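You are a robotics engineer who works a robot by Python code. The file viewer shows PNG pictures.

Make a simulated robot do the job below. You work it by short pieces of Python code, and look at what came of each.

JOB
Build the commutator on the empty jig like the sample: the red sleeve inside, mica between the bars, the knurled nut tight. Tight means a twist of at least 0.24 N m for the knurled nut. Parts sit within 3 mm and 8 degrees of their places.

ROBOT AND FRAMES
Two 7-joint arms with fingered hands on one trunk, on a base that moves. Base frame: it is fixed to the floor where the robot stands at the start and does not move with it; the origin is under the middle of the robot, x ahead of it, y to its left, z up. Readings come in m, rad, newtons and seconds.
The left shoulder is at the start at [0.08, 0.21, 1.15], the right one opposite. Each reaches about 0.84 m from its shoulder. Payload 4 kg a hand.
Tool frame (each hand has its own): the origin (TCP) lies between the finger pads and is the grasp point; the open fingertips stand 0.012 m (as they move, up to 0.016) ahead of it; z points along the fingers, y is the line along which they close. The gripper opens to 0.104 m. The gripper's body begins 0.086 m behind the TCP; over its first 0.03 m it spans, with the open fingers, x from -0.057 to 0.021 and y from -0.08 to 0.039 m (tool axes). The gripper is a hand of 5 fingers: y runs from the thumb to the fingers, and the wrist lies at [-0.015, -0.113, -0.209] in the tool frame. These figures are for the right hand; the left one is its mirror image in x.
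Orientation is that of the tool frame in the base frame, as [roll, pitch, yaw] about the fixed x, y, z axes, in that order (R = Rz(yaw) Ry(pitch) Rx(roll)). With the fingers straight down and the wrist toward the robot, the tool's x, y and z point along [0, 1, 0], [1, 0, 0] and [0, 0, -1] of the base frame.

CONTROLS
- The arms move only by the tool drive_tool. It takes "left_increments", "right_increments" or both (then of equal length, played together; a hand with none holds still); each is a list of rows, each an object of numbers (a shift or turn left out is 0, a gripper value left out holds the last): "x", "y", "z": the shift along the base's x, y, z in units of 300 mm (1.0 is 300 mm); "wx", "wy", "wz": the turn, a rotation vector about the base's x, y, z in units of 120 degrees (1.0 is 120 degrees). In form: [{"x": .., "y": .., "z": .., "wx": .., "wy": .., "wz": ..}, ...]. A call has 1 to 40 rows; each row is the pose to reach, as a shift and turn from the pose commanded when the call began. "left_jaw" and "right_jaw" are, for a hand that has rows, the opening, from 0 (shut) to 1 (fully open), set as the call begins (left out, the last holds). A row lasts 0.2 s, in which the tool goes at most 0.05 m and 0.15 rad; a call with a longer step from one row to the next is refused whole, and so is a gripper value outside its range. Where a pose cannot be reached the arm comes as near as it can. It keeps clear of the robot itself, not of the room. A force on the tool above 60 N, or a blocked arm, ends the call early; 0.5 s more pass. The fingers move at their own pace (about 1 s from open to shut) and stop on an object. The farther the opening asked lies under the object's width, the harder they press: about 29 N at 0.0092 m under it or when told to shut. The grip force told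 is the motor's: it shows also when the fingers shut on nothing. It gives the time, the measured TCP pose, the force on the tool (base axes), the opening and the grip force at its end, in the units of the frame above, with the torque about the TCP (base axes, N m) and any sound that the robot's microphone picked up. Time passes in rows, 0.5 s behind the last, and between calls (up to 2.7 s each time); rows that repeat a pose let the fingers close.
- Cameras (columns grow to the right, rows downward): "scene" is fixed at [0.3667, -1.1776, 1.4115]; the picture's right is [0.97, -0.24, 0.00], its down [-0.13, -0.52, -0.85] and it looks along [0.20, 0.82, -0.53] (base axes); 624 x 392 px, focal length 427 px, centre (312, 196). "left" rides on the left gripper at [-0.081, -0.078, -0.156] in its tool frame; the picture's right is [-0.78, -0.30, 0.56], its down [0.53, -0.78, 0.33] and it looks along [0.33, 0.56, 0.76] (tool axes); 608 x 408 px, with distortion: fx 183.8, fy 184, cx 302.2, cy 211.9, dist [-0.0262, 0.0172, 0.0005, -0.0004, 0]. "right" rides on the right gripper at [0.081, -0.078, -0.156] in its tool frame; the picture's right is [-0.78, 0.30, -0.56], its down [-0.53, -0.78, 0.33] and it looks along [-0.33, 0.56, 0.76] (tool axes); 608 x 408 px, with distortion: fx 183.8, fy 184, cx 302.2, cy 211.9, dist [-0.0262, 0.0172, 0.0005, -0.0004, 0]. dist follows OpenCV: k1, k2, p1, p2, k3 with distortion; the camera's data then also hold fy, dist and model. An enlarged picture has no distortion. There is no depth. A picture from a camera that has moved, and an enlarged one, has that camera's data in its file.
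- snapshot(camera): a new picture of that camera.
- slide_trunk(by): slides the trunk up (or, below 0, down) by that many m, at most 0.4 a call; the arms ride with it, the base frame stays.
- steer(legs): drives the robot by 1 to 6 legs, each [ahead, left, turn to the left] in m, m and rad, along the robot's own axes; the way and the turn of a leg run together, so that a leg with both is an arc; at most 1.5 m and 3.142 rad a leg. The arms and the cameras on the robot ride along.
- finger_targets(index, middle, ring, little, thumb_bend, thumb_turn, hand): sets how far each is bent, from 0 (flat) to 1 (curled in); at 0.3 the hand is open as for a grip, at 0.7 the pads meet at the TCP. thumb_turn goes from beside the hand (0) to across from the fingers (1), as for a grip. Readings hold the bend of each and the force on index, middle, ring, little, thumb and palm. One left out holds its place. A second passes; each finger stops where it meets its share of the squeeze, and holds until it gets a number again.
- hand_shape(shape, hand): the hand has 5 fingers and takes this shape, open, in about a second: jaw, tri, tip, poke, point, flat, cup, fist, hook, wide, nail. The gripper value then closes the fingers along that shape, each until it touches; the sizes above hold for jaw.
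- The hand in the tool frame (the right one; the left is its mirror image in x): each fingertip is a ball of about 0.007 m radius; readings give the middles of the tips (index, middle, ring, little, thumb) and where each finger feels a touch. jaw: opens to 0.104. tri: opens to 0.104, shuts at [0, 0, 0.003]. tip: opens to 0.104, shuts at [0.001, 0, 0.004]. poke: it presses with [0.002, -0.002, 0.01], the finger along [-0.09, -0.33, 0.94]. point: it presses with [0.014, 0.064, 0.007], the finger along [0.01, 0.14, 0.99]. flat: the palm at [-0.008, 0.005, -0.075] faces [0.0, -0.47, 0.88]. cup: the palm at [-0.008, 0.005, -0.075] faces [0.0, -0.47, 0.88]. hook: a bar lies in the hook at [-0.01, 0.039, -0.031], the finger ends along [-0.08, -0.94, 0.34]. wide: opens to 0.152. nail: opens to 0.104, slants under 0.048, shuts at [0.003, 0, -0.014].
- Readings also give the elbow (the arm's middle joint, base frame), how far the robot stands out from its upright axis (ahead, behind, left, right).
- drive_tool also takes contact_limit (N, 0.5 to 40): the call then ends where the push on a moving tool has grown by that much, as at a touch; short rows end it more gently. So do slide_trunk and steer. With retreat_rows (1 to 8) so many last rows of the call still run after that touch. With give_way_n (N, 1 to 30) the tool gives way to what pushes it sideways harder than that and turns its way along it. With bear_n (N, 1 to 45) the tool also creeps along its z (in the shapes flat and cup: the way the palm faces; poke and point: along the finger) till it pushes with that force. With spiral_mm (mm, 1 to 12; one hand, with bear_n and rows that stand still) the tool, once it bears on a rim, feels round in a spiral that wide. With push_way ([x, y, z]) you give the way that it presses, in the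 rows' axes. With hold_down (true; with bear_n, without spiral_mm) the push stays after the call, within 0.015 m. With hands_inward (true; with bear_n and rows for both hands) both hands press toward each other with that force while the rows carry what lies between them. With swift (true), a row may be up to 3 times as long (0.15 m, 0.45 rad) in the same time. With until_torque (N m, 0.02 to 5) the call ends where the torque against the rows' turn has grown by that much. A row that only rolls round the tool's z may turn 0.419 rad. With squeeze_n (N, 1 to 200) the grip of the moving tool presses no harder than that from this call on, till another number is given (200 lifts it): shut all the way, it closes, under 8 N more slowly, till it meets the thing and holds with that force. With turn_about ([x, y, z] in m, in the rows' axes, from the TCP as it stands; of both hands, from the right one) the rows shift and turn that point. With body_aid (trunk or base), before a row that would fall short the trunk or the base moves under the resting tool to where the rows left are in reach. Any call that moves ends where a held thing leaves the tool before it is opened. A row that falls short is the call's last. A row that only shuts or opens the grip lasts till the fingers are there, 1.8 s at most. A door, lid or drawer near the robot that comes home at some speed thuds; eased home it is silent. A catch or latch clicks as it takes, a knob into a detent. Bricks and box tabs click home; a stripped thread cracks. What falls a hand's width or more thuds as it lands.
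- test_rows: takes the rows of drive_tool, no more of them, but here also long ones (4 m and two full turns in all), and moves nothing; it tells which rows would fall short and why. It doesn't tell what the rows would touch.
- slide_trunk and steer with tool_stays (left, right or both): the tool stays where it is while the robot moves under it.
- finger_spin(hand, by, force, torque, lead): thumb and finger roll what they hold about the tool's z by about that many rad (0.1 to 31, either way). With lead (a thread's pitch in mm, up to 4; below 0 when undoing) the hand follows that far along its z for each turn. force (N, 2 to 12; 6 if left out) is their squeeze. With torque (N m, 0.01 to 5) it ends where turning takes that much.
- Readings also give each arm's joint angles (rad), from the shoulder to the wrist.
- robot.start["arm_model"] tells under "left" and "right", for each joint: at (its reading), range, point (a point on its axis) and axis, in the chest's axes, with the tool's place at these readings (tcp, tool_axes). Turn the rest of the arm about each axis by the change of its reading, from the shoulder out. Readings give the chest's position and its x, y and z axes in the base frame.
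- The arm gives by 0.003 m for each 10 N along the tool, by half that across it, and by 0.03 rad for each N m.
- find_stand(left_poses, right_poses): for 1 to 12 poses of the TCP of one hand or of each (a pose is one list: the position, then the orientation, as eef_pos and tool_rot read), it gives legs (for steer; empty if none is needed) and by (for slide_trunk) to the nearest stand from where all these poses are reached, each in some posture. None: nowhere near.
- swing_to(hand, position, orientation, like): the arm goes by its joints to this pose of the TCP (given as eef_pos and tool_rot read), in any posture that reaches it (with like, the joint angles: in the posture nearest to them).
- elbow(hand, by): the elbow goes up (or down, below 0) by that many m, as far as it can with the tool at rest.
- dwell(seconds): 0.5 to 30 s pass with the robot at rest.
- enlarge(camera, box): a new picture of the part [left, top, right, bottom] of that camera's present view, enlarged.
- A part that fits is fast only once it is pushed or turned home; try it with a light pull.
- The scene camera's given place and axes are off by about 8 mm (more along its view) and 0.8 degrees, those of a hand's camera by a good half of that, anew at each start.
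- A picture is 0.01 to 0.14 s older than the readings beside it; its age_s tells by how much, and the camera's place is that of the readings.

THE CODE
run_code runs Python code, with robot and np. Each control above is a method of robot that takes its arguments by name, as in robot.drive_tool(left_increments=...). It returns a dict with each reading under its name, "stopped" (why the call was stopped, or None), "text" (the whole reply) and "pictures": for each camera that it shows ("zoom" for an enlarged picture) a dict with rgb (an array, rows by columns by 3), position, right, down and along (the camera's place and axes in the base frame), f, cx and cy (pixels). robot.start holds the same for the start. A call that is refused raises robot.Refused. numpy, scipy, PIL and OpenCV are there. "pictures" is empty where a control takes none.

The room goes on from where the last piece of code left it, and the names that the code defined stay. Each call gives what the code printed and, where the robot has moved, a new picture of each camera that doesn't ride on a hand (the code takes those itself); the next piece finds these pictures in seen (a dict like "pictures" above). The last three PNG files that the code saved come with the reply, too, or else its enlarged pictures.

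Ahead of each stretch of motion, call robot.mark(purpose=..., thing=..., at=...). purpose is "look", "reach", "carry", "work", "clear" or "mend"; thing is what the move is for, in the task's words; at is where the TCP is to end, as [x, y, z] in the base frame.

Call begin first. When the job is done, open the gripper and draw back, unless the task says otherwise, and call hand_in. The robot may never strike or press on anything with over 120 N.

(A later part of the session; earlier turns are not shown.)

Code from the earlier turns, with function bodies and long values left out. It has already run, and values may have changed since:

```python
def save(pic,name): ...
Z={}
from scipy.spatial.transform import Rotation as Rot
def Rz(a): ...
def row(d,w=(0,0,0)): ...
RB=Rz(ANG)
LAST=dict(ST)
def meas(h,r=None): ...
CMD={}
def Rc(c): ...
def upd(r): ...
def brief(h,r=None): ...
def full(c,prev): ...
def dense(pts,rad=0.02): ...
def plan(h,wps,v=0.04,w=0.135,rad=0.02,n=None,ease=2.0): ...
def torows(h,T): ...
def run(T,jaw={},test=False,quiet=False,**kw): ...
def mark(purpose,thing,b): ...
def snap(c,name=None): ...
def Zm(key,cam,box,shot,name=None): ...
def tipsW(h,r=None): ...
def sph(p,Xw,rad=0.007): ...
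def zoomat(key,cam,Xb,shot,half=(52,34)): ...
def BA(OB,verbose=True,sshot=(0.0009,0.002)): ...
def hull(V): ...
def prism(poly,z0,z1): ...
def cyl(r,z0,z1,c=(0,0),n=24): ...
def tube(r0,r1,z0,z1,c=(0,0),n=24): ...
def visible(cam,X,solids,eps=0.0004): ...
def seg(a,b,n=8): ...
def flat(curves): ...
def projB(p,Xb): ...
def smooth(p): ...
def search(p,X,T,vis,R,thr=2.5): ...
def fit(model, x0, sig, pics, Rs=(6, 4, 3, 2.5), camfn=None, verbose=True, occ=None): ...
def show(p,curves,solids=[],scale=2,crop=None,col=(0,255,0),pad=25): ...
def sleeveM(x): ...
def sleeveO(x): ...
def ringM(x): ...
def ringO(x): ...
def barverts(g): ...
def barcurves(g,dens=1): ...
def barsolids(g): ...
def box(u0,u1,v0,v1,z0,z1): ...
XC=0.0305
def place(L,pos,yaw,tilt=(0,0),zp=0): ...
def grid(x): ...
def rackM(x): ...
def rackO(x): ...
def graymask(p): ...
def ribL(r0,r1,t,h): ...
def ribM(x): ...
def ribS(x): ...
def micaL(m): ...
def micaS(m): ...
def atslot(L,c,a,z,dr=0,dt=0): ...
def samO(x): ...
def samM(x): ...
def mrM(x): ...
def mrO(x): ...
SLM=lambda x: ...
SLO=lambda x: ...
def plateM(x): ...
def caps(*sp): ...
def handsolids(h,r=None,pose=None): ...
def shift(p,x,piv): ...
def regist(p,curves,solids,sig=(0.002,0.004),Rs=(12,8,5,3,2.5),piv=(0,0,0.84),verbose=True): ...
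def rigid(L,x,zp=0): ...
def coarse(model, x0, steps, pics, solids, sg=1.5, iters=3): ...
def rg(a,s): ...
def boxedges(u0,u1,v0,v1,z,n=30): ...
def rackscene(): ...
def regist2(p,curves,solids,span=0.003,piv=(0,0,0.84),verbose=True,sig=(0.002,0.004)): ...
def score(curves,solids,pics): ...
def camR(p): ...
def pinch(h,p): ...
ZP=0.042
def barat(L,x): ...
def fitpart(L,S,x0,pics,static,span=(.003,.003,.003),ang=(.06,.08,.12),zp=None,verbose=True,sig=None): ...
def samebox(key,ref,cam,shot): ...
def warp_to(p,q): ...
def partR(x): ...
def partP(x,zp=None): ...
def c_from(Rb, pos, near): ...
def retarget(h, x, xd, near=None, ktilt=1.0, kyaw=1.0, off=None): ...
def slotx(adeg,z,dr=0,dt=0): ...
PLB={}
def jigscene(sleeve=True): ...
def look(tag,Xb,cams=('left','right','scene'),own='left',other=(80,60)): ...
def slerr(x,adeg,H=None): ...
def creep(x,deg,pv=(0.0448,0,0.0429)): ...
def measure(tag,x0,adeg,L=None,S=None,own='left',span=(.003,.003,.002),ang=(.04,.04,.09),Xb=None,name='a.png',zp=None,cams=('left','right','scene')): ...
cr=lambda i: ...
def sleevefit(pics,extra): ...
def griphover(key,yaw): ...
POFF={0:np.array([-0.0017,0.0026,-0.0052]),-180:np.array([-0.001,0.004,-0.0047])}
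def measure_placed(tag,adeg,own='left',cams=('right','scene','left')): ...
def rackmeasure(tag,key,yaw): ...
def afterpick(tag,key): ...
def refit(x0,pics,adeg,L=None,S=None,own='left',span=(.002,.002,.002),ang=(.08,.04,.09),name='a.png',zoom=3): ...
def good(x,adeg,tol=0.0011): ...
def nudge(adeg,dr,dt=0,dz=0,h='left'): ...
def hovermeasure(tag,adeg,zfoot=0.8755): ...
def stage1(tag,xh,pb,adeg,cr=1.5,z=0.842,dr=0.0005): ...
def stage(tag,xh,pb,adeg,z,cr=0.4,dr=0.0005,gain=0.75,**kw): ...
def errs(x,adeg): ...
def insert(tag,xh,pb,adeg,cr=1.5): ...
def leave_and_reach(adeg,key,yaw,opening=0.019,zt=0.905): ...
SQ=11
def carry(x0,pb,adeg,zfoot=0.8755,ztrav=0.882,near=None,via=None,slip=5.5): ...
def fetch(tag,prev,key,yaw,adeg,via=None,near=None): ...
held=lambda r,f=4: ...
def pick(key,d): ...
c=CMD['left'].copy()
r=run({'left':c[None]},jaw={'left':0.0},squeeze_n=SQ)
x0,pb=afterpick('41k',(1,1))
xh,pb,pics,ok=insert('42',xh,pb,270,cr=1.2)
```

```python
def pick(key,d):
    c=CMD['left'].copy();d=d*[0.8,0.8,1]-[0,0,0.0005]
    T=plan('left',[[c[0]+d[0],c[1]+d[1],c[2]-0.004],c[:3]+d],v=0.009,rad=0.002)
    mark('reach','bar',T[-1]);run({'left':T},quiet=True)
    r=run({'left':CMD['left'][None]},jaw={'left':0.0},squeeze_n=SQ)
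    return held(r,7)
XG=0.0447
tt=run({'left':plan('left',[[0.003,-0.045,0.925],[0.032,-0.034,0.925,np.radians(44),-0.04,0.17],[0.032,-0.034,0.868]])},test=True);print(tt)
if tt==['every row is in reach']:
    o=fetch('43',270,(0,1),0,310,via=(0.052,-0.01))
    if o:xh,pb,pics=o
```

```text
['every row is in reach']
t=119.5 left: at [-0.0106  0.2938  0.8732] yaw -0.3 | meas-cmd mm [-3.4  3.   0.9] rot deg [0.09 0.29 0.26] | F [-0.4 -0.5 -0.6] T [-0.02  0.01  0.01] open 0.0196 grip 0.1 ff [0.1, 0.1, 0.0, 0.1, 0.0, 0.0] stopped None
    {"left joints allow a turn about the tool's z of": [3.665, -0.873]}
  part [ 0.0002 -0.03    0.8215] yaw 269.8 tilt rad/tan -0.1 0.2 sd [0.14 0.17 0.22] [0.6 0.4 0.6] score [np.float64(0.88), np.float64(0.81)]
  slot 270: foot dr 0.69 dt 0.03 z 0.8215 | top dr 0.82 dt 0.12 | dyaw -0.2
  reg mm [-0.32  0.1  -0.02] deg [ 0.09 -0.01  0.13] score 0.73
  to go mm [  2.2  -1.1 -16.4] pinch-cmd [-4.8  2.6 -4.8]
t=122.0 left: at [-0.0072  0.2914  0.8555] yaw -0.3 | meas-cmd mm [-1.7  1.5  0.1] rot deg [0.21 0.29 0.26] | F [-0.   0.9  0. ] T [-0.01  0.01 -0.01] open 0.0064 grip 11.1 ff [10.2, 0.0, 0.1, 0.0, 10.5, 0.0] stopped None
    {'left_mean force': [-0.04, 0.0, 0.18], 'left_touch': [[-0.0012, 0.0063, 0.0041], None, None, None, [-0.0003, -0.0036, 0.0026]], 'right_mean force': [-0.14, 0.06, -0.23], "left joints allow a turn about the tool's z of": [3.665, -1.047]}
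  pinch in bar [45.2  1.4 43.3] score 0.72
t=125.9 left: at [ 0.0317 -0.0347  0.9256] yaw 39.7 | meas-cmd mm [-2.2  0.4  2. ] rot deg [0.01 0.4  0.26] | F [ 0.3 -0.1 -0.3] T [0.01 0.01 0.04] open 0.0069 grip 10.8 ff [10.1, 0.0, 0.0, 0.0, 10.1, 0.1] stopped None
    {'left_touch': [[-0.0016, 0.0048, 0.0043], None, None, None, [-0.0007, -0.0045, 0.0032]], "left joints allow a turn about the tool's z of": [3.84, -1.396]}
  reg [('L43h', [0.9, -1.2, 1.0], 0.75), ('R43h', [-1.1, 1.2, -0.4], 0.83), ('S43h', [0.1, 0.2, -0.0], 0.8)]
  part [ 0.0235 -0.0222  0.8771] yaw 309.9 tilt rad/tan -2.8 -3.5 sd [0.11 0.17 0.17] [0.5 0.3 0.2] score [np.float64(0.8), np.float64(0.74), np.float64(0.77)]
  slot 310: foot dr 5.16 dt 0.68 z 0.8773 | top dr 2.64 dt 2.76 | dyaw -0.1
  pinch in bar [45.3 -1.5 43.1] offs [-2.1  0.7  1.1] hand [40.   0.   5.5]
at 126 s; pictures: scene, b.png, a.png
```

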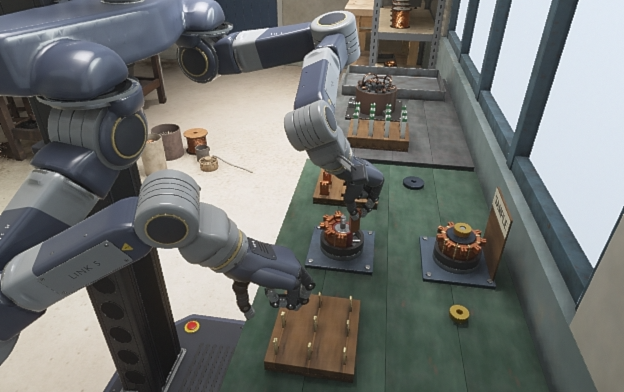

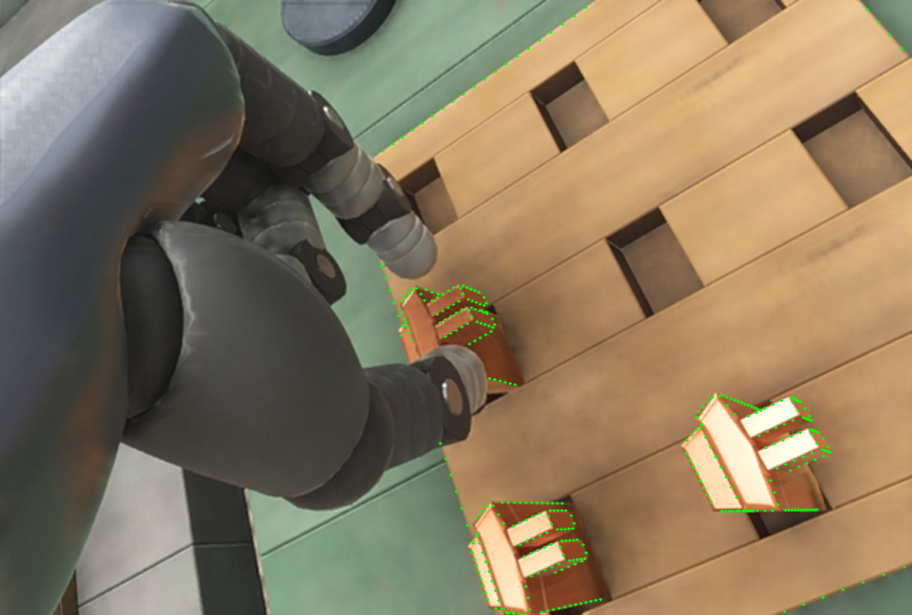

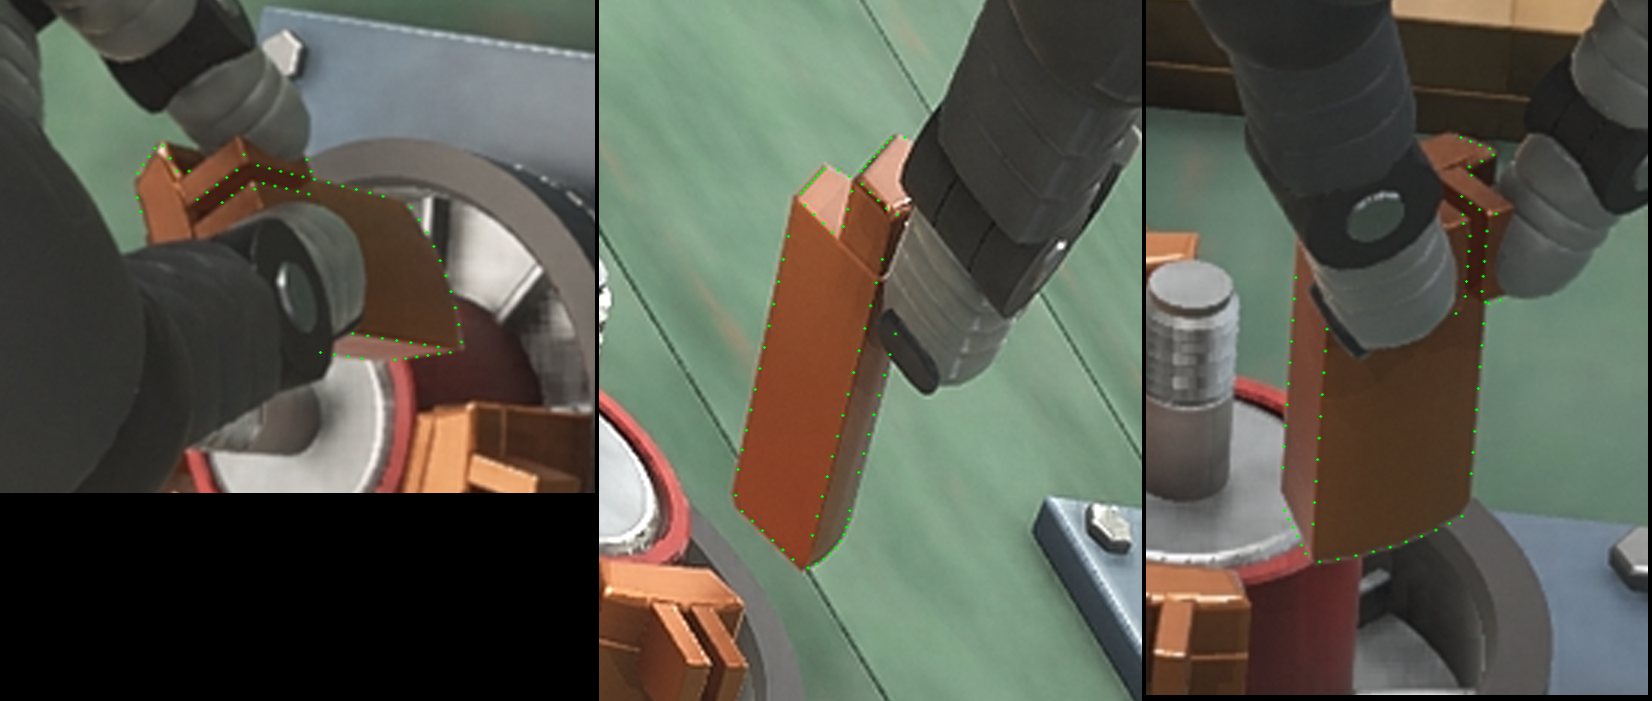

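```python
xh,pb,pics,ok=insert('44',xh,pb,310,cr=1.5);print(ok,np.degrees(CMD['left'][3:]),LAST['left_joint angles'])
```

```text
t=128.0 left: at [ 0.0268 -0.0339  0.887 ] yaw 40.5 | meas-cmd mm [-3.8  1.8 -0.5] rot deg [ 0.36  0.28 -0.15] | F [-0.1  0.6 -1.2] T [-0.01  0.03  0.02] open 0.0069 grip 10.9 ff [10.0, 0.0, 0.0, 0.1, 10.1, 0.0] stopped None
    {'left_touch': [[-0.0003, 0.0048, 0.0037], None, None, None, [-0.0014, -0.0041, 0.0027]], "left joints allow a turn about the tool's z of": [3.665, -1.047]}
  reg [('L44a', [1.1, -0.9, -0.4], 0.77), ('R44a', [-1.0, 1.2, -0.5], 0.83), ('S44a', [0.1, 0.3, -0.1], 0.76)]
  part [ 0.0193 -0.022   0.8394] yaw 310.2 tilt rad/tan -0.5 0.6 sd [0.13 0.21 0.21] [0.5 0.3 0.2] score [np.float64(0.78), np.float64(0.78), np.float64(0.77)]
  slot 310: foot dr -0.66 dt -0.70 z 0.8394 | top dr -0.25 dt -0.30 | dyaw 0.2
t=129.0 left: at [ 0.0286 -0.0342  0.8776] yaw 40.0 | meas-cmd mm [-2.4  1.8  0.9] rot deg [0.03 0.24 0.13] | F [-0.9 -0.2 -1.6] T [-0.04 -0.02 -0.01] open 0.0069 grip 11.0 ff [10.2, 0.0, 0.0, 0.1, 10.1, 0.0] stopped None
    {'left_touch': [[-0.0014, 0.005, 0.004], None, None, None, [-0.0001, -0.0046, 0.0027]], "left joints allow a turn about the tool's z of": [3.665, -1.222]}
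  reg [('L44b', [1.1, -1.6, 0.4], 0.76), ('R44b', [-1.0, 1.4, -0.5], 0.85), ('S44b', [0.1, 0.0, 0.0], 0.77)]
  part [ 0.0203 -0.0222  0.8298] yaw 309.7 tilt rad/tan -0.2 -0.1 sd [0.13 0.24 0.25] [0.6 0.4 0.4] score [np.float64(0.81), np.float64(0.75), np.float64(0.77)]
  slot 310: foot dr 0.59 dt 0.18 z 0.8298 | top dr 0.54 dt 0.33 | dyaw -0.3
t=130.2 left: at [ 0.0285 -0.0338  0.8675] yaw 40.6 | meas-cmd mm [-2.4  2.3 -0.7] rot deg [ 0.26  0.33 -0.2 ] | F [0.2 0.5 1. ] T [-0.03 -0.01 -0.02] open 0.0047 grip 11.5 ff [10.2, 0.1, 0.0, 0.1, 10.2, 0.1] stopped None
    {'left_touch': [[-0.0007, 0.005, 0.0039], None, None, None, [0.0001, -0.0045, 0.0028]], "left joints allow a turn about the tool's z of": [3.665, -1.222]}
  reg [('L44c', [0.7, -1.3, -1.3], 0.77), ('R44c', [-0.8, 1.8, -0.9], 0.84), ('S44c', [0.0, -1.0, 0.9], 0.77)]
  part [ 0.0197 -0.0213  0.821 ] yaw 310.4 tilt rad/tan -0.5 0.6 sd [0.13 0.25 0.26] [0.6 0.5 0.5] score [np.float64(0.83), np.float64(0.85), np.float64(0.86)]
  slot 310: foot dr -1.03 dt 0.06 z 0.8211 | top dr -0.56 dt 0.46 | dyaw 0.4
True [40.3592 -3.2498 10.4026] [-0.267, 1.649, -1.981, 1.292, 1.314, -1.765, 2.19]
at 130 s; pictures: scene, a.png
```

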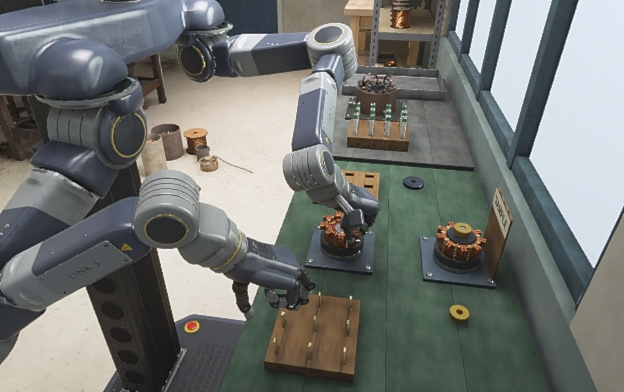

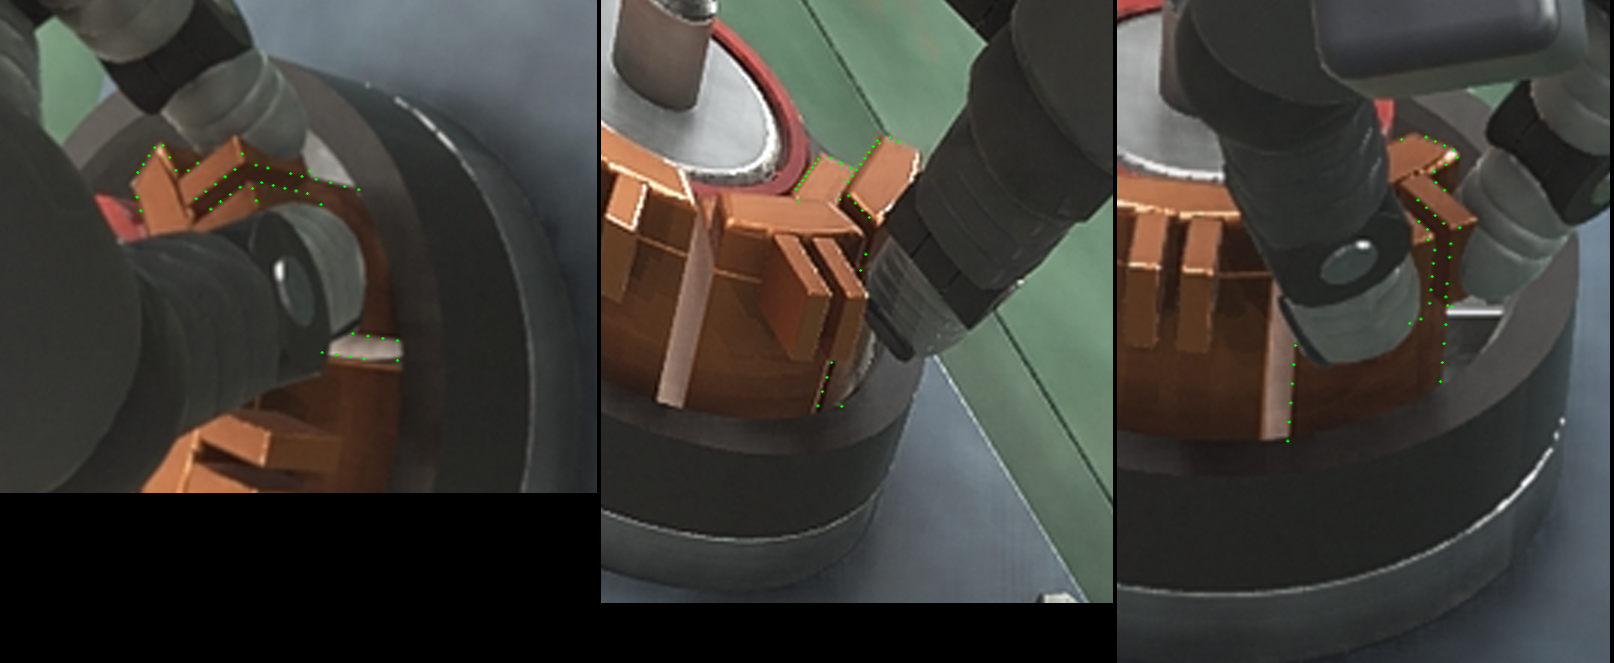

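```python
def torows(h,T):
    c0=CMD[h];Rs=Rc(c0);rows=[];pv=np.zeros(3)
    for c in T:
        wv=Rot.from_matrix(Rc(c)@Rs.T).as_rotvec();n=np.linalg.norm(wv)
        if n>1e-6:
            alt=wv*(1-2*np.pi/n)
            if np.linalg.norm(alt-pv)<np.linalg.norm(wv-pv):wv=alt
        pv=wv;rows.append(row(RB@(c[:3]-c0[:3]),wv))
    return rows
c=CMD['left'].copy();POFF[-180]=np.array([-0.0015,0.003,-0.0047])
for key in[(-1,-1),(-1,0),(-1,1)]:
    gp,hv=griphover(key,-180)
    T=plan('left',[[c[0],c[1],c[2]+0.016],[c[0],c[1],0.905,c[3]-.15],[hv[0],hv[1],0.895,*hv[3:]],hv,hv-[0,0,0.016,0,0,0]],v=0.035,w=0.145,rad=[0.005,0.012,0.015,0.001])
    print(key,len(T),run({'left':T},test=True))
print(robot.test_rows(left_increments=torows('left',T))['text'])
```

```text
(-1, -1) 29 ['every row is in reach']
(-1, 0) 29 ['every row is in reach']
(-1, 1) 29 ['every row is in reach']
every row is in reach
left fingertips at the last pose, as now bent (base frame): [[0.654, -0.182, 0.851], [0.661, -0.195, 0.914], [0.657, -0.212, 0.92], [0.652, -0.223, 0.925], [0.671, -0.191, 0.852]]
at 130 s; pictures: scene
```

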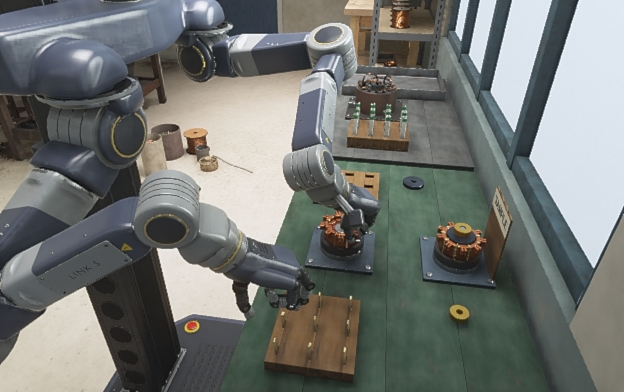

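```python
def leave_and_reach(adeg,key,yaw,opening=0.019,zt=0.915):
    c=CMD['left'].copy();gp,hv=griphover(key,yaw)
    mark('clear','bar',c+[0,0,0.03,0,0,0])
    up=c.copy();up[:3]+=Rz(np.radians(adeg))@np.array([0.0012,0,0.003])
    run({'left':np.array([c,c,up])},jaw={'left':0.0145},quiet=True);c=CMD['left'].copy()
    T=plan('left',[[c[0],c[1],c[2]+0.016],[c[0],c[1],zt,c[3]+np.clip(hv[3]-c[3],-.2,.2)],[hv[0],hv[1],0.90,*hv[3:]],hv],v=0.035,w=0.145,rad=[0.005,0.012,0.015]);T=np.vstack([T,T[-1:]])
    mark('reach','bar',hv-[0,0,0.016,0,0,0])
    return run({'left':T},jaw={'left':opening})
r=leave_and_reach(310,(-1,-1),-180)
measure_placed('45p',310,cams=('right','scene'))
d=rackmeasure('45r',(-1,-1),-180)
zoomat('S45','scene',griphover((-1,-1),-180)[0],'S');save(Z['S45'],'c.png')
```

```text
t=138.6 left: at [-0.0676  0.181   0.8723] yaw -179.9 | meas-cmd mm [-4.2  1.6  0.5] rot deg [-0.15  0.23 -0.12] | F [0.1 0.4 0.5] T [-0.    0.01  0.  ] open 0.0141 grip 0.0 ff [0.0, 0.1, 0.0, 0.1, 0.0, 0.1] stopped None
    {"left joints allow a turn about the tool's z of": [1.222, -2.094]}
  part [ 0.0192 -0.0217  0.8216] yaw 311.8 tilt rad/tan 0.3 1.0 sd [0.13 0.2  0.2 ] [0.7 0.6 0.5] score [np.float64(0.86), np.float64(0.7)]
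  slot 310: foot dr -1.31 dt -0.03 z 0.8216 | top dr -0.56 dt -0.23 | dyaw 1.8
  reg mm [2.6  2.75 0.14] deg [0.07 0.08 0.03] score 0.69
  to go mm [  1.4  -1.1 -16.3] pinch-cmd [-2.9  4.1 -4.4]
at 139 s; pictures: scene, a.png, b.png, c.png
```

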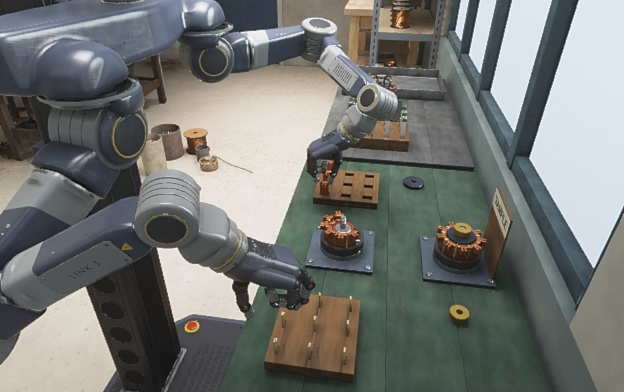

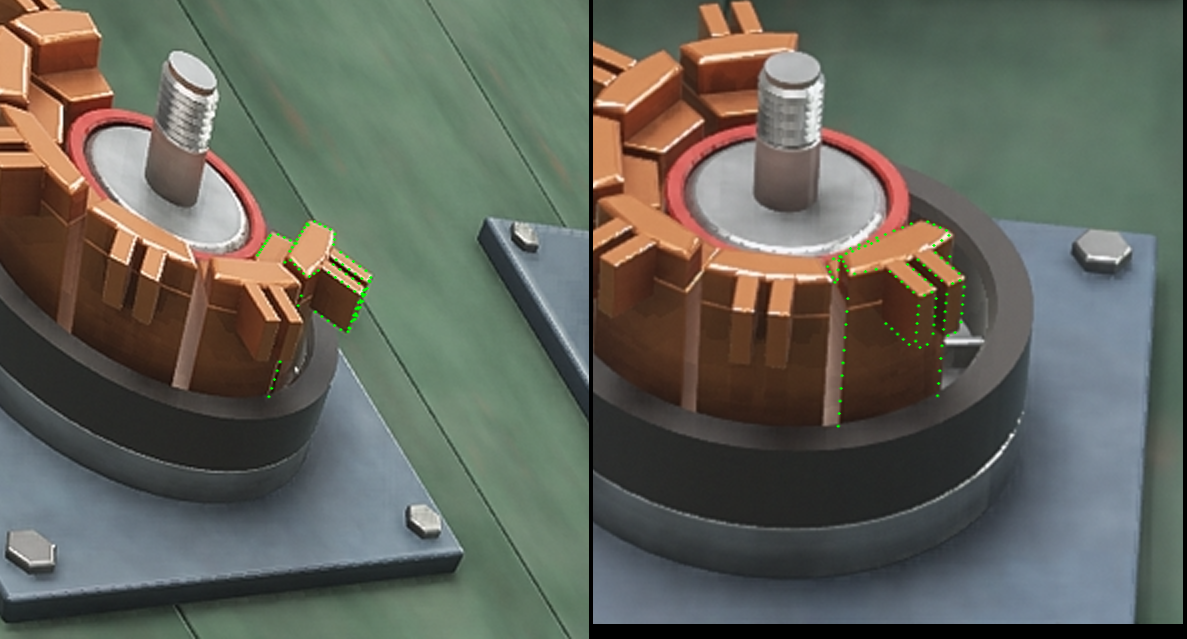

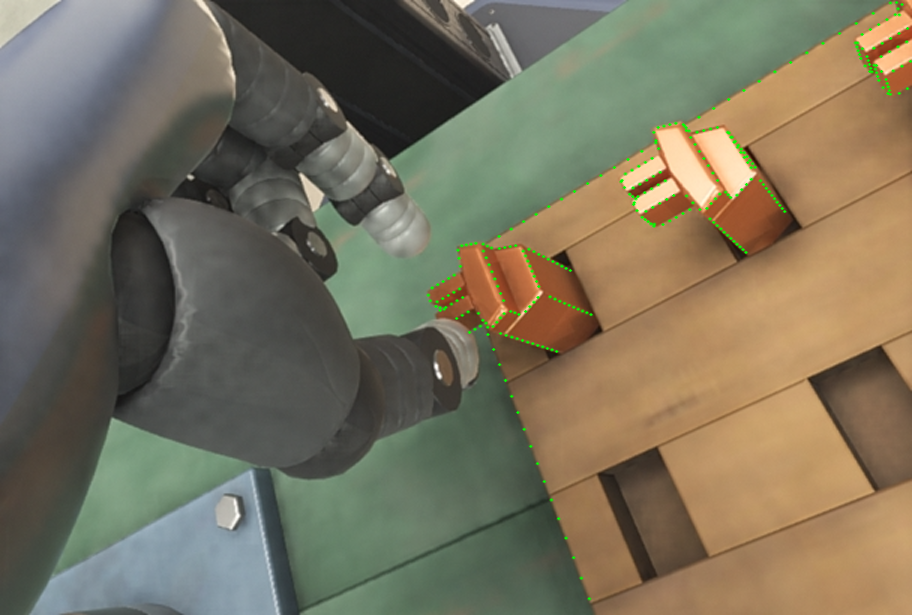

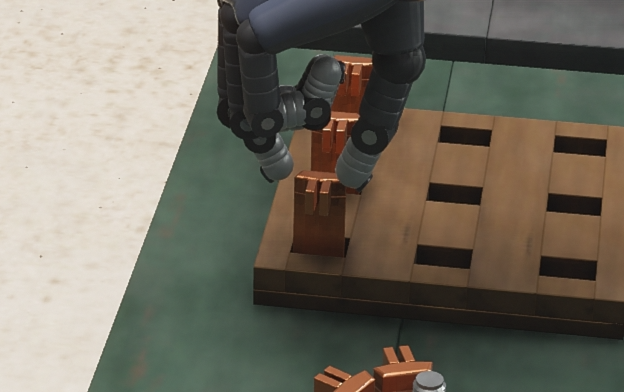

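```python
def grab_and_carry(tag,key,d,adeg,via=None):
    if not pick(key,d):print('HALT pick');return None
    x0,pb=afterpick(tag+'k',key)
    if not 0.0428<pb[0]<0.0461:print('HALT pinch');return None
    if carry(x0,pb,adeg,via=via,slip=7) is None:return None
    return hovermeasure(tag+'h',adeg)
o=grab_and_carry('46',(-1,-1),d,70)
if o:xh,pb,pics=o
```

```text
t=141.1 left: at [-0.0652  0.1807  0.8545] yaw -179.9 | meas-cmd mm [-3.   2.2 -0.5] rot deg [-0.26  0.23 -0.12] | F [-0.1 -0.2  0. ] T [-0.01  0.03  0.02] open 0.005 grip 10.5 ff [10.2, 0.0, 0.0, 0.0, 10.0, 0.1] stopped None
    {'left_mean force': [-0.18, -0.04, -0.01], 'left_touch': [[-0.0021, 0.0051, 0.0051], None, None, None, [-0.0003, -0.0058, 0.0027]], 'right_mean force': [-0.17, -0.06, -0.18], "left joints allow a turn about the tool's z of": [1.222, -2.094]}
  pinch in bar [44.4  0.5 43.4] score 0.67
t=146.1 left: at [0.0143 0.0423 0.9238] yaw -20.1 | meas-cmd mm [-3.2  2.   0.6] rot deg [ 0.16 -0.05  0.08] | F [ 0.4 -0.1 -2.1] T [ 0.01  0.   -0.03] open 0.0037 grip 11.3 ff [10.7, 0.1, 0.0, 0.0, 10.6, 0.0] stopped None
    {'left_touch': [[-0.0022, 0.0055, 0.0033], None, None, None, [-0.0009, -0.0056, 0.0029]], "left joints allow a turn about the tool's z of": [0.524, -2.094]}
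  reg [('L46h', [-0.8, 0.5, 0.7], 0.67), ('R46h', [-0.9, 1.2, -0.4], 0.85), ('S46h', [0.1, -0.8, 0.7], 0.75)]
  part [0.0094 0.0274 0.8765] yaw 67.3 tilt rad/tan 2.8 -1.1 sd [0.08 0.09 0.1 ] [0.4 0.2 0.3] score [np.float64(0.58), np.float64(0.83), np.float64(0.77)]
  slot 70: foot dr -1.95 dt 2.25 z 0.8765 | top dr -2.84 dt 0.24 | dyaw -2.7
  pinch in bar [45.3  1.3 44.3] offs [-3.5  1.3  1.4] hand [-20.  -0.  -7.]
at 146 s; pictures: scene, a.png
```

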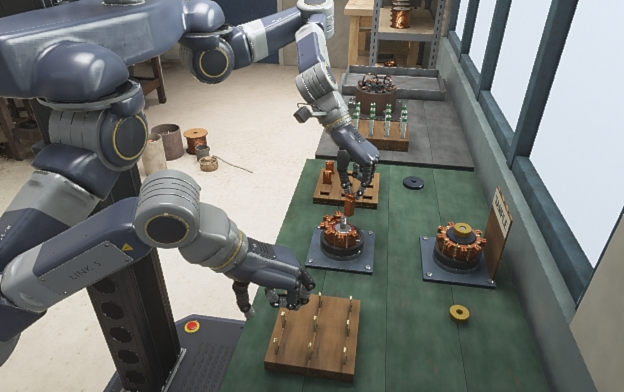

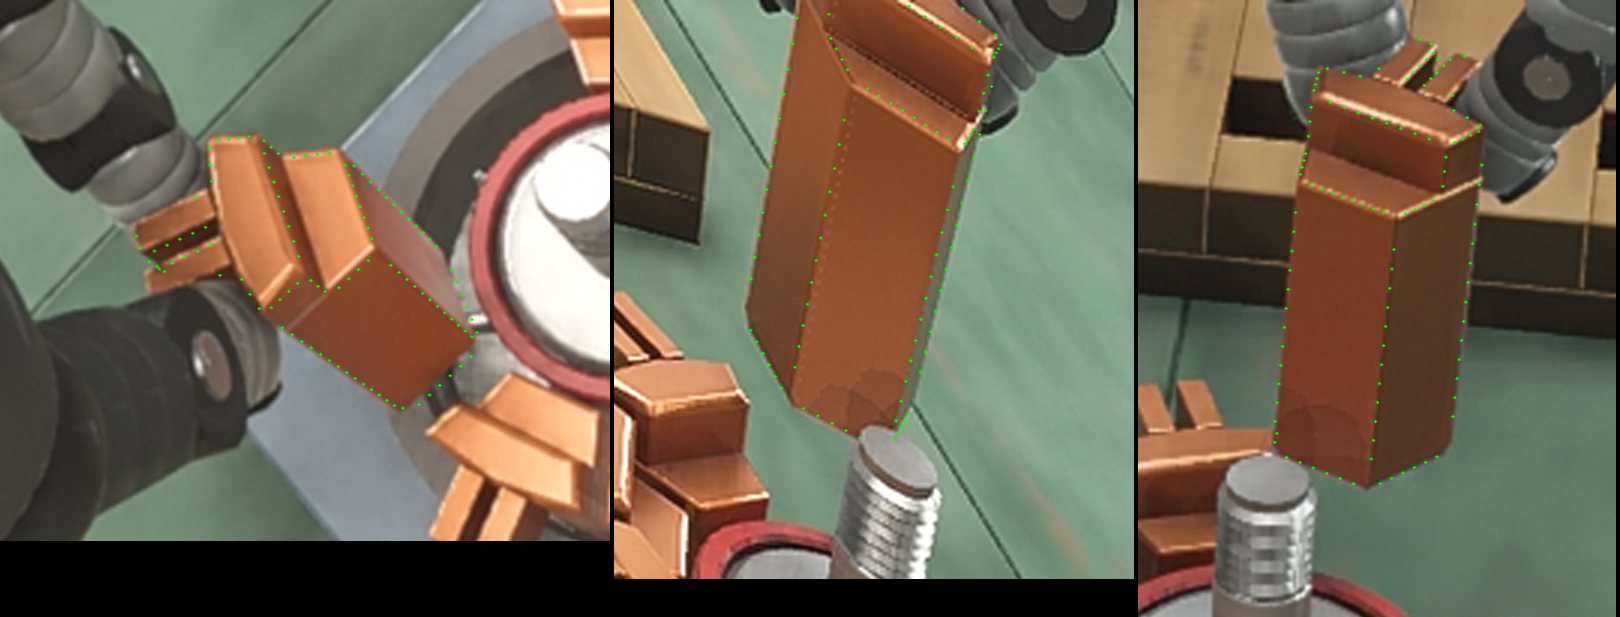

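```python
def stage1(tag,xh,pb,adeg,cr=1.5,z=0.8425,dr=0.0008):
    xd=slotx(adeg,z,dr=dr);e=retarget('left',creep(xh,cr,pb),xd)
    c=CMD['left'].copy();m=c+(e-c)*0.85;m[2]=c[2]-0.002
    T=np.vstack([m[None],np.array([m+(e-m)*s for s in(0.2,0.5,0.8,1,1)])])
    r=run({'left':T})
    x,pics=measure(tag,xd,adeg,ang=(.08,.04,.09))
    return x,(pinch('left',pics[0])-partP(x))@partR(x)+[XC,0,ZP],pics
stage.__defaults__=(0.4,0.0008,0.75)
xh,pb,pics,ok=insert('47',xh,pb,70,cr=1.2);print(ok,np.degrees(CMD['left'][3:]),LAST['left_joint angles'])
```

```text
t=147.4 left: at [0.0148 0.0464 0.8877] yaw -17.7 | meas-cmd mm [-3.2  2.4 -1.1] rot deg [0.14 0.06 0.26] | F [ 0.1 -0.1 -0.8] T [ 0.03 -0.04  0.  ] open 0.0046 grip 10.9 ff [10.5, 0.0, 0.0, 0.0, 10.6, 0.1] stopped None
    {'left_touch': [[-0.0012, 0.0054, 0.0037], None, None, None, [-0.0006, -0.005, 0.0027]], "left joints allow a turn about the tool's z of": [0.349, -1.92]}
  reg [('L47a', [-1.6, 1.0, 0.3], 0.75), ('R47a', [-0.9, 1.4, -0.5], 0.85), ('S47a', [0.0, 0.8, -0.6], 0.79)]
  part [0.0106 0.0319 0.8421] yaw 70.8 tilt rad/tan -0.1 0.3 sd [0.08 0.1  0.11] [0.5 0.4 0.3] score [np.float64(0.69), np.float64(0.82), np.float64(0.75)]
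  slot 70: foot dr 1.55 dt 0.56 z 0.8421 | top dr 1.77 dt 0.63 | dyaw 0.8
t=148.4 left: at [0.0152 0.0454 0.8761] yaw -18.2 | meas-cmd mm [-3.1  2.2  0.8] rot deg [0.13 0.12 0.15] | F [-0.1 -0.2 -0.2] T [ 0.01 -0.05 -0.03] open 0.0046 grip 10.7 ff [10.6, 0.0, 0.0, 0.0, 10.6, 0.0] stopped None
    {'left_touch': [[-0.0012, 0.0049, 0.0038], None, None, None, [-0.0007, -0.0046, 0.0026]], "left joints allow a turn about the tool's z of": [0.349, -2.094]}
  reg [('L47b', [-0.0, 0.8, 0.1], 0.76), ('R47b', [-0.8, 1.3, -0.7], 0.87), ('S47b', [0.0, 0.7, -0.5], 0.78)]
  part [0.0109 0.0313 0.8289] yaw 70.7 tilt rad/tan 0.3 1.8 sd [0.1  0.1  0.13] [0.6 0.5 0.5] score [np.float64(0.72), np.float64(0.78), np.float64(0.71)]
  slot 70: foot dr -0.01 dt 0.32 z 0.8289 | top dr 1.34 dt 0.08 | dyaw 0.7
t=149.3 left: at [0.0144 0.0455 0.868 ] yaw -18.7 | meas-cmd mm [-4.1  2.6  0.1] rot deg [ 0.09 -0.16  0.07] | F [ 0.4 -1.2 -0.6] T [-0.01 -0.04  0.  ] open 0.0049 grip 10.4 ff [10.7, 0.1, 0.0, 0.0, 10.6, 0.1] stopped None
    {'left_touch': [[-0.0018, 0.0048, 0.0049], None, None, None, [-0.0015, -0.0052, 0.0032]], "left joints allow a turn about the tool's z of": [0.349, -2.094]}
  reg [('L47c', [-1.3, -0.3, 1.0], 0.65), ('R47c', [-0.9, 1.5, -0.7], 0.86), ('S47c', [0.0, 0.7, -0.5], 0.79)]
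  part [0.0105 0.0316 0.8215] yaw 70.4 tilt rad/tan 0.8 0.3 sd [0.11 0.11 0.14] [0.6 0.5 0.5] score [np.float64(0.6), np.float64(0.79), np.float64(0.72)]
  slot 70: foot dr 1.27 dt 1.19 z 0.8215 | top dr 1.47 dt 0.63 | dyaw 0.4
True [-18.643   -2.8434  -8.5038] [0.691, 1.573, -1.902, 2.039, 0.733, -0.892, 1.428]
at 149 s; pictures: scene, a.png
```

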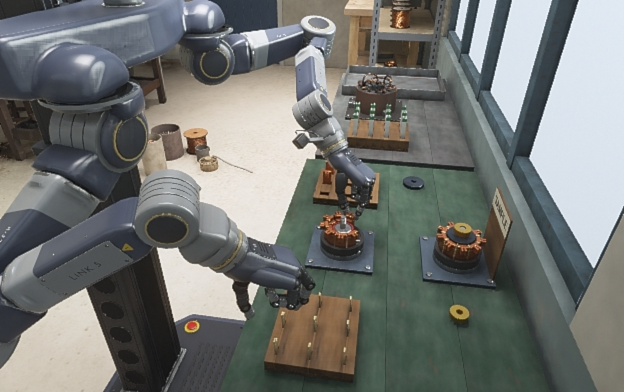

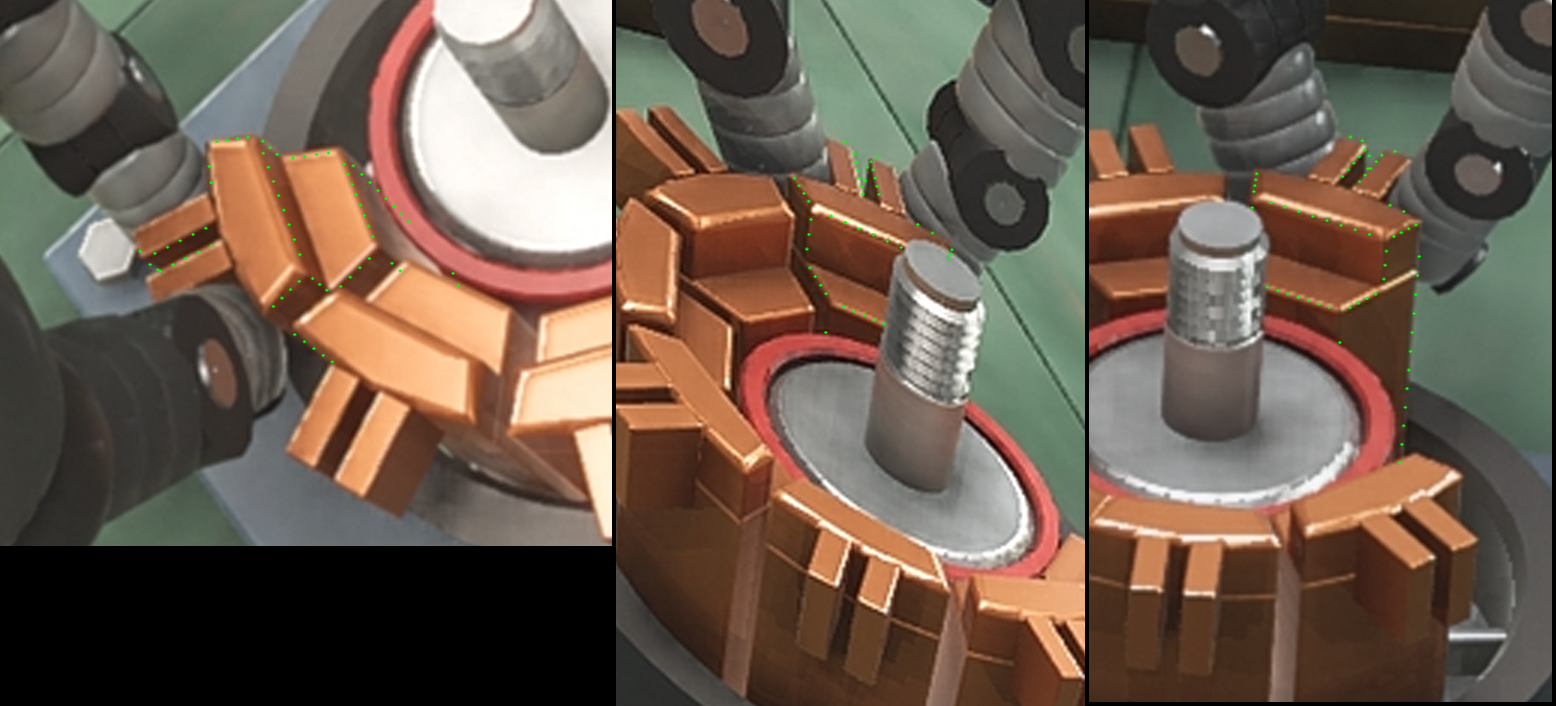

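```python
POFF[-180]=np.array([-0.0025,0.004,-0.0046])
r=leave_and_reach(70,(-1,0),-180,zt=0.905)
measure_placed('48p',70,cams=('right','scene'))
d=rackmeasure('48r',(-1,0),-180)
if errs(PLB[70],70)[0][2]<0.8235 and np.abs(d[:2]).max()<0.005:
    o=grab_and_carry('49',(-1,0),d,30)
    if o:xh,pb,pics=o
```

```text
t=156.7 left: at [-0.0648  0.237   0.8703] yaw -180.2 | meas-cmd mm [-2.4  3.7 -1.4] rot deg [0.03 0.11 0.17] | F [-0.3 -0.4 -0.1] T [-0.02  0.01 -0.01] open 0.0171 grip 0.0 ff [0.0, 0.1, 0.1, 0.0, 0.1, 0.0] stopped None
    {"left joints allow a turn about the tool's z of": [0.873, -2.094]}
  part [0.0103 0.0304 0.8212] yaw 70.8 tilt rad/tan 0.7 -0.9 sd [0.13 0.31 0.2 ] [0.7 0.6 0.8] score [np.float64(0.9), np.float64(0.83)]
  slot 70: foot dr 0.94 dt 0.88 z 0.8212 | top dr 0.29 dt 0.37 | dyaw 0.8
  reg mm [ 3.11  3.55 -0.98] deg [0.1  0.06 0.07] score 0.69
  to go mm [ -1.1  -0.1 -15.7] pinch-cmd [-1.4  4.1 -4.9]
t=158.8 left: at [-0.0662  0.2357  0.8542] yaw -180.2 | meas-cmd mm [-2.9  2.5 -1.3] rot deg [0.03 0.11 0.17] | F [-0.3  0.3  0.5] T [ 0.03  0.   -0.01] open 0.0043 grip 10.9 ff [10.5, 0.0, 0.0, 0.0, 10.4, 0.0] stopped None
    {'left_mean force': [0.18, -0.35, 0.27], 'left_touch': [[-0.0007, 0.004, 0.0047], None, None, None, [-0.0002, -0.0062, 0.0024]], 'right_mean force': [0.1, 0.01, -0.09], "left joints allow a turn about the tool's z of": [1.047, -2.094]}
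  pinch in bar [45.2 -0.7 42.6] score 0.67
t=163.0 left: at [0.0401 0.0225 0.9227] yaw -60.2 | meas-cmd mm [-2.7  2.2 -1. ] rot deg [ 0.11 -0.1   0.19] | F [ 0.4  0.5 -1.7] T [0.01 0.02 0.02] open 0.0037 grip 10.7 ff [10.9, 0.1, 0.0, 0.0, 11.0, 0.0] stopped None
    {'left_touch': [[-0.0024, 0.0041, 0.0037], None, None, None, [-0.0007, -0.0057, 0.0029]], "left joints allow a turn about the tool's z of": [2.618, 0.0]}
  reg [('L49h', [-0.2, 2.1, 1.4], 0.69), ('R49h', [-0.2, 0.8, -1.1], 0.86), ('S49h', [0.0, -0.4, 0.4], 0.77)]
  part [0.0253 0.0149 0.8758] yaw 29.5 tilt rad/tan 2.8 -1.2 sd [0.07 0.08 0.09] [0.4 0.2 0.2] score [np.float64(0.72), np.float64(0.82), np.float64(0.73)]
  slot 30: foot dr -1.00 dt 1.21 z 0.8759 | top dr -1.87 dt -0.85 | dyaw -0.5
  pinch in bar [46.5  0.1 43.6] offs [-3.7  2.4 -0.4] hand [-60.  -0.  -7.]
at 163 s; pictures: scene, b.png, a.png
```

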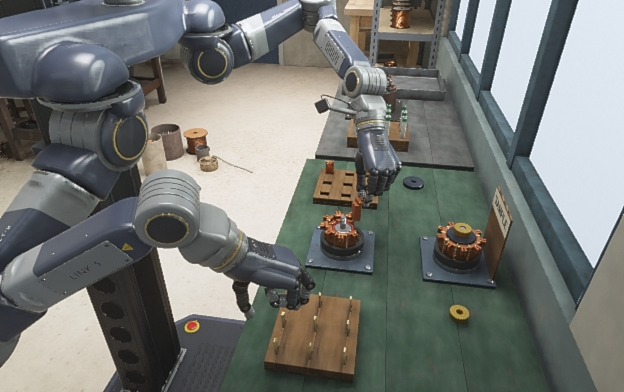

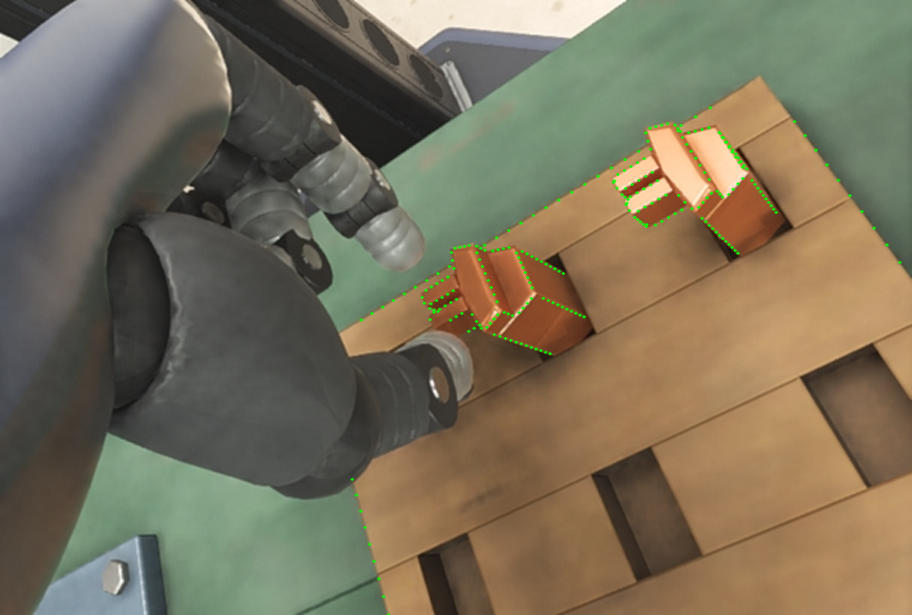

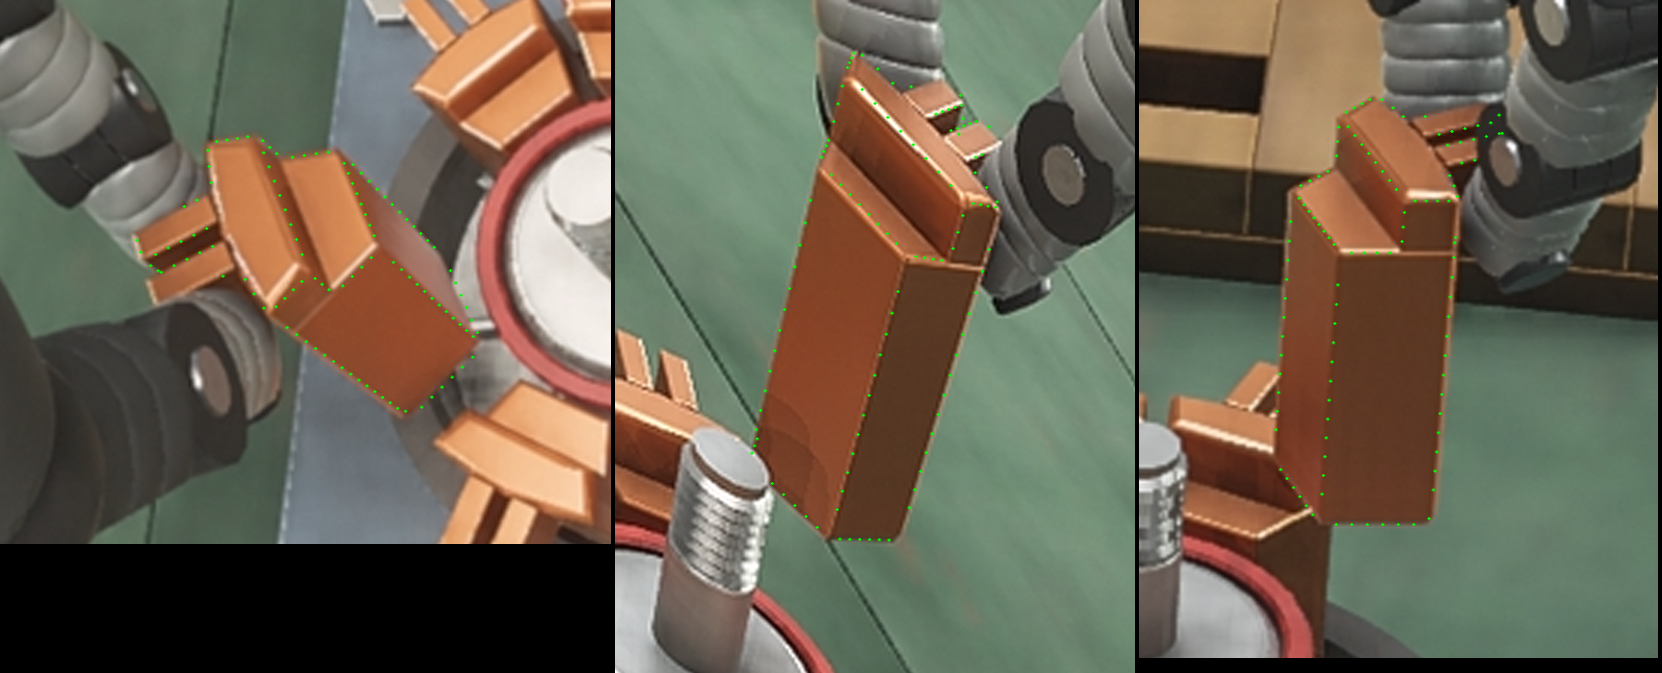

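```python
print(LAST['left_joint angles'])
e=retarget('left',creep(xh,1.2,pb),slotx(30,0.8213,dr=0.0008));e2=e.copy();e2[3]+=0.05
tt=run({'left':plan('left',[e,e2],v=0.01)},test=True);print(tt)
if tt==['every row is in reach']:
    xh,pb,pics,ok=insert('50',xh,pb,30,cr=1.2);print(ok,np.degrees(CMD['left'][3:]),LAST['left_joint angles'])
```

```text
[0.607, 1.831, -1.88, 1.688, 2.033, -0.609, -0.154]
['every row is in reach']
t=164.4 left: at [0.0431 0.0245 0.8891] yaw -59.9 | meas-cmd mm [-1.6  1.7 -1. ] rot deg [-0.02  0.13  0.23] | F [ 0.1 -0.1 -1.4] T [ 0.   -0.01 -0.01] open 0.0035 grip 10.9 ff [10.2, 0.0, 0.1, 0.0, 10.4, 0.1] stopped None
    {'left_touch': [[-0.0018, 0.0044, 0.0036], None, None, None, [-0.0004, -0.0054, 0.0032]], "left joints allow a turn about the tool's z of": [2.618, 0.0]}
  reg [('L50a', [-1.0, 2.4, -0.1], 0.69), ('R50a', [-0.1, 0.6, -1.0], 0.86), ('S50a', [0.0, -0.2, 0.2], 0.76)]
  part [0.0283 0.0173 0.8424] yaw 30.8 tilt rad/tan -0.3 0.6 sd [0.07 0.08 0.1 ] [0.5 0.4 0.2] score [np.float64(0.78), np.float64(0.72), np.float64(0.71)]
  slot 30: foot dr 1.50 dt -0.51 z 0.8424 | top dr 1.92 dt -0.27 | dyaw 0.8
t=165.6 left: at [0.042  0.0249 0.8753] yaw -60.5 | meas-cmd mm [-2.   2.4 -1. ] rot deg [-0.01  0.1   0.26] | F [-0.3 -0.2 -0.9] T [-0.03 -0.01 -0.02] open 0.0035 grip 10.8 ff [10.2, 0.0, 0.0, 0.0, 10.3, 0.0] stopped None
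    {'left_touch': [[-0.0017, 0.0043, 0.0038], None, None, None, [-0.001, -0.0056, 0.0034]], "left joints allow a turn about the tool's z of": [2.618, -0.175]}
  reg [('L50b', [-1.5, 2.8, 0.8], 0.68), ('R50b', [-0.1, 0.8, -1.1], 0.86), ('S50b', [-0.0, 0.9, -0.6], 0.81)]
  part [0.0268 0.0166 0.8286] yaw 29.7 tilt rad/tan 0.5 -1.1 sd [0.08 0.1  0.11] [0.6 0.5 0.3] score [np.float64(0.65), np.float64(0.77), np.float64(0.72)]
  slot 30: foot dr 0.99 dt 0.22 z 0.8286 | top dr 0.20 dt -0.16 | dyaw -0.3
t=166.6 left: at [0.042  0.0256 0.8687] yaw -60.1 | meas-cmd mm [-2.2  2.8 -0.2] rot deg [0.06 0.05 0.02] | F [ 0.1 -0.3 -0.5] T [-0.02 -0.03  0.03] open 0.0047 grip 10.9 ff [10.5, 0.0, 0.0, 0.1, 10.1, 0.0] stopped None
    {'left_touch': [[-0.0023, 0.0044, 0.0043], None, None, None, [-0.001, -0.006, 0.0028]], "left joints allow a turn about the tool's z of": [2.618, -0.175]}
  reg [('L50c', [-0.1, 2.3, 1.2], 0.71), ('R50c', [-0.1, 0.9, -1.1], 0.86), ('S50c', [-0.0, -0.2, 0.3], 0.77)]
  part [0.0272 0.0179 0.8221] yaw 29.4 tilt rad/tan 0.4 1.6 sd [0.09 0.1  0.11] [0.6 0.6 0.4] score [np.float64(0.67), np.float64(0.73), np.float64(0.67)]
  slot 30: foot dr 0.03 dt 1.12 z 0.8221 | top dr 1.21 dt 0.81 | dyaw -0.6
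True [-60.0276  -2.9285  -9.849 ] [0.63, 1.663, -1.948, 1.648, 1.991, -0.518, -0.251]
at 167 s; pictures: scene, a.png
```

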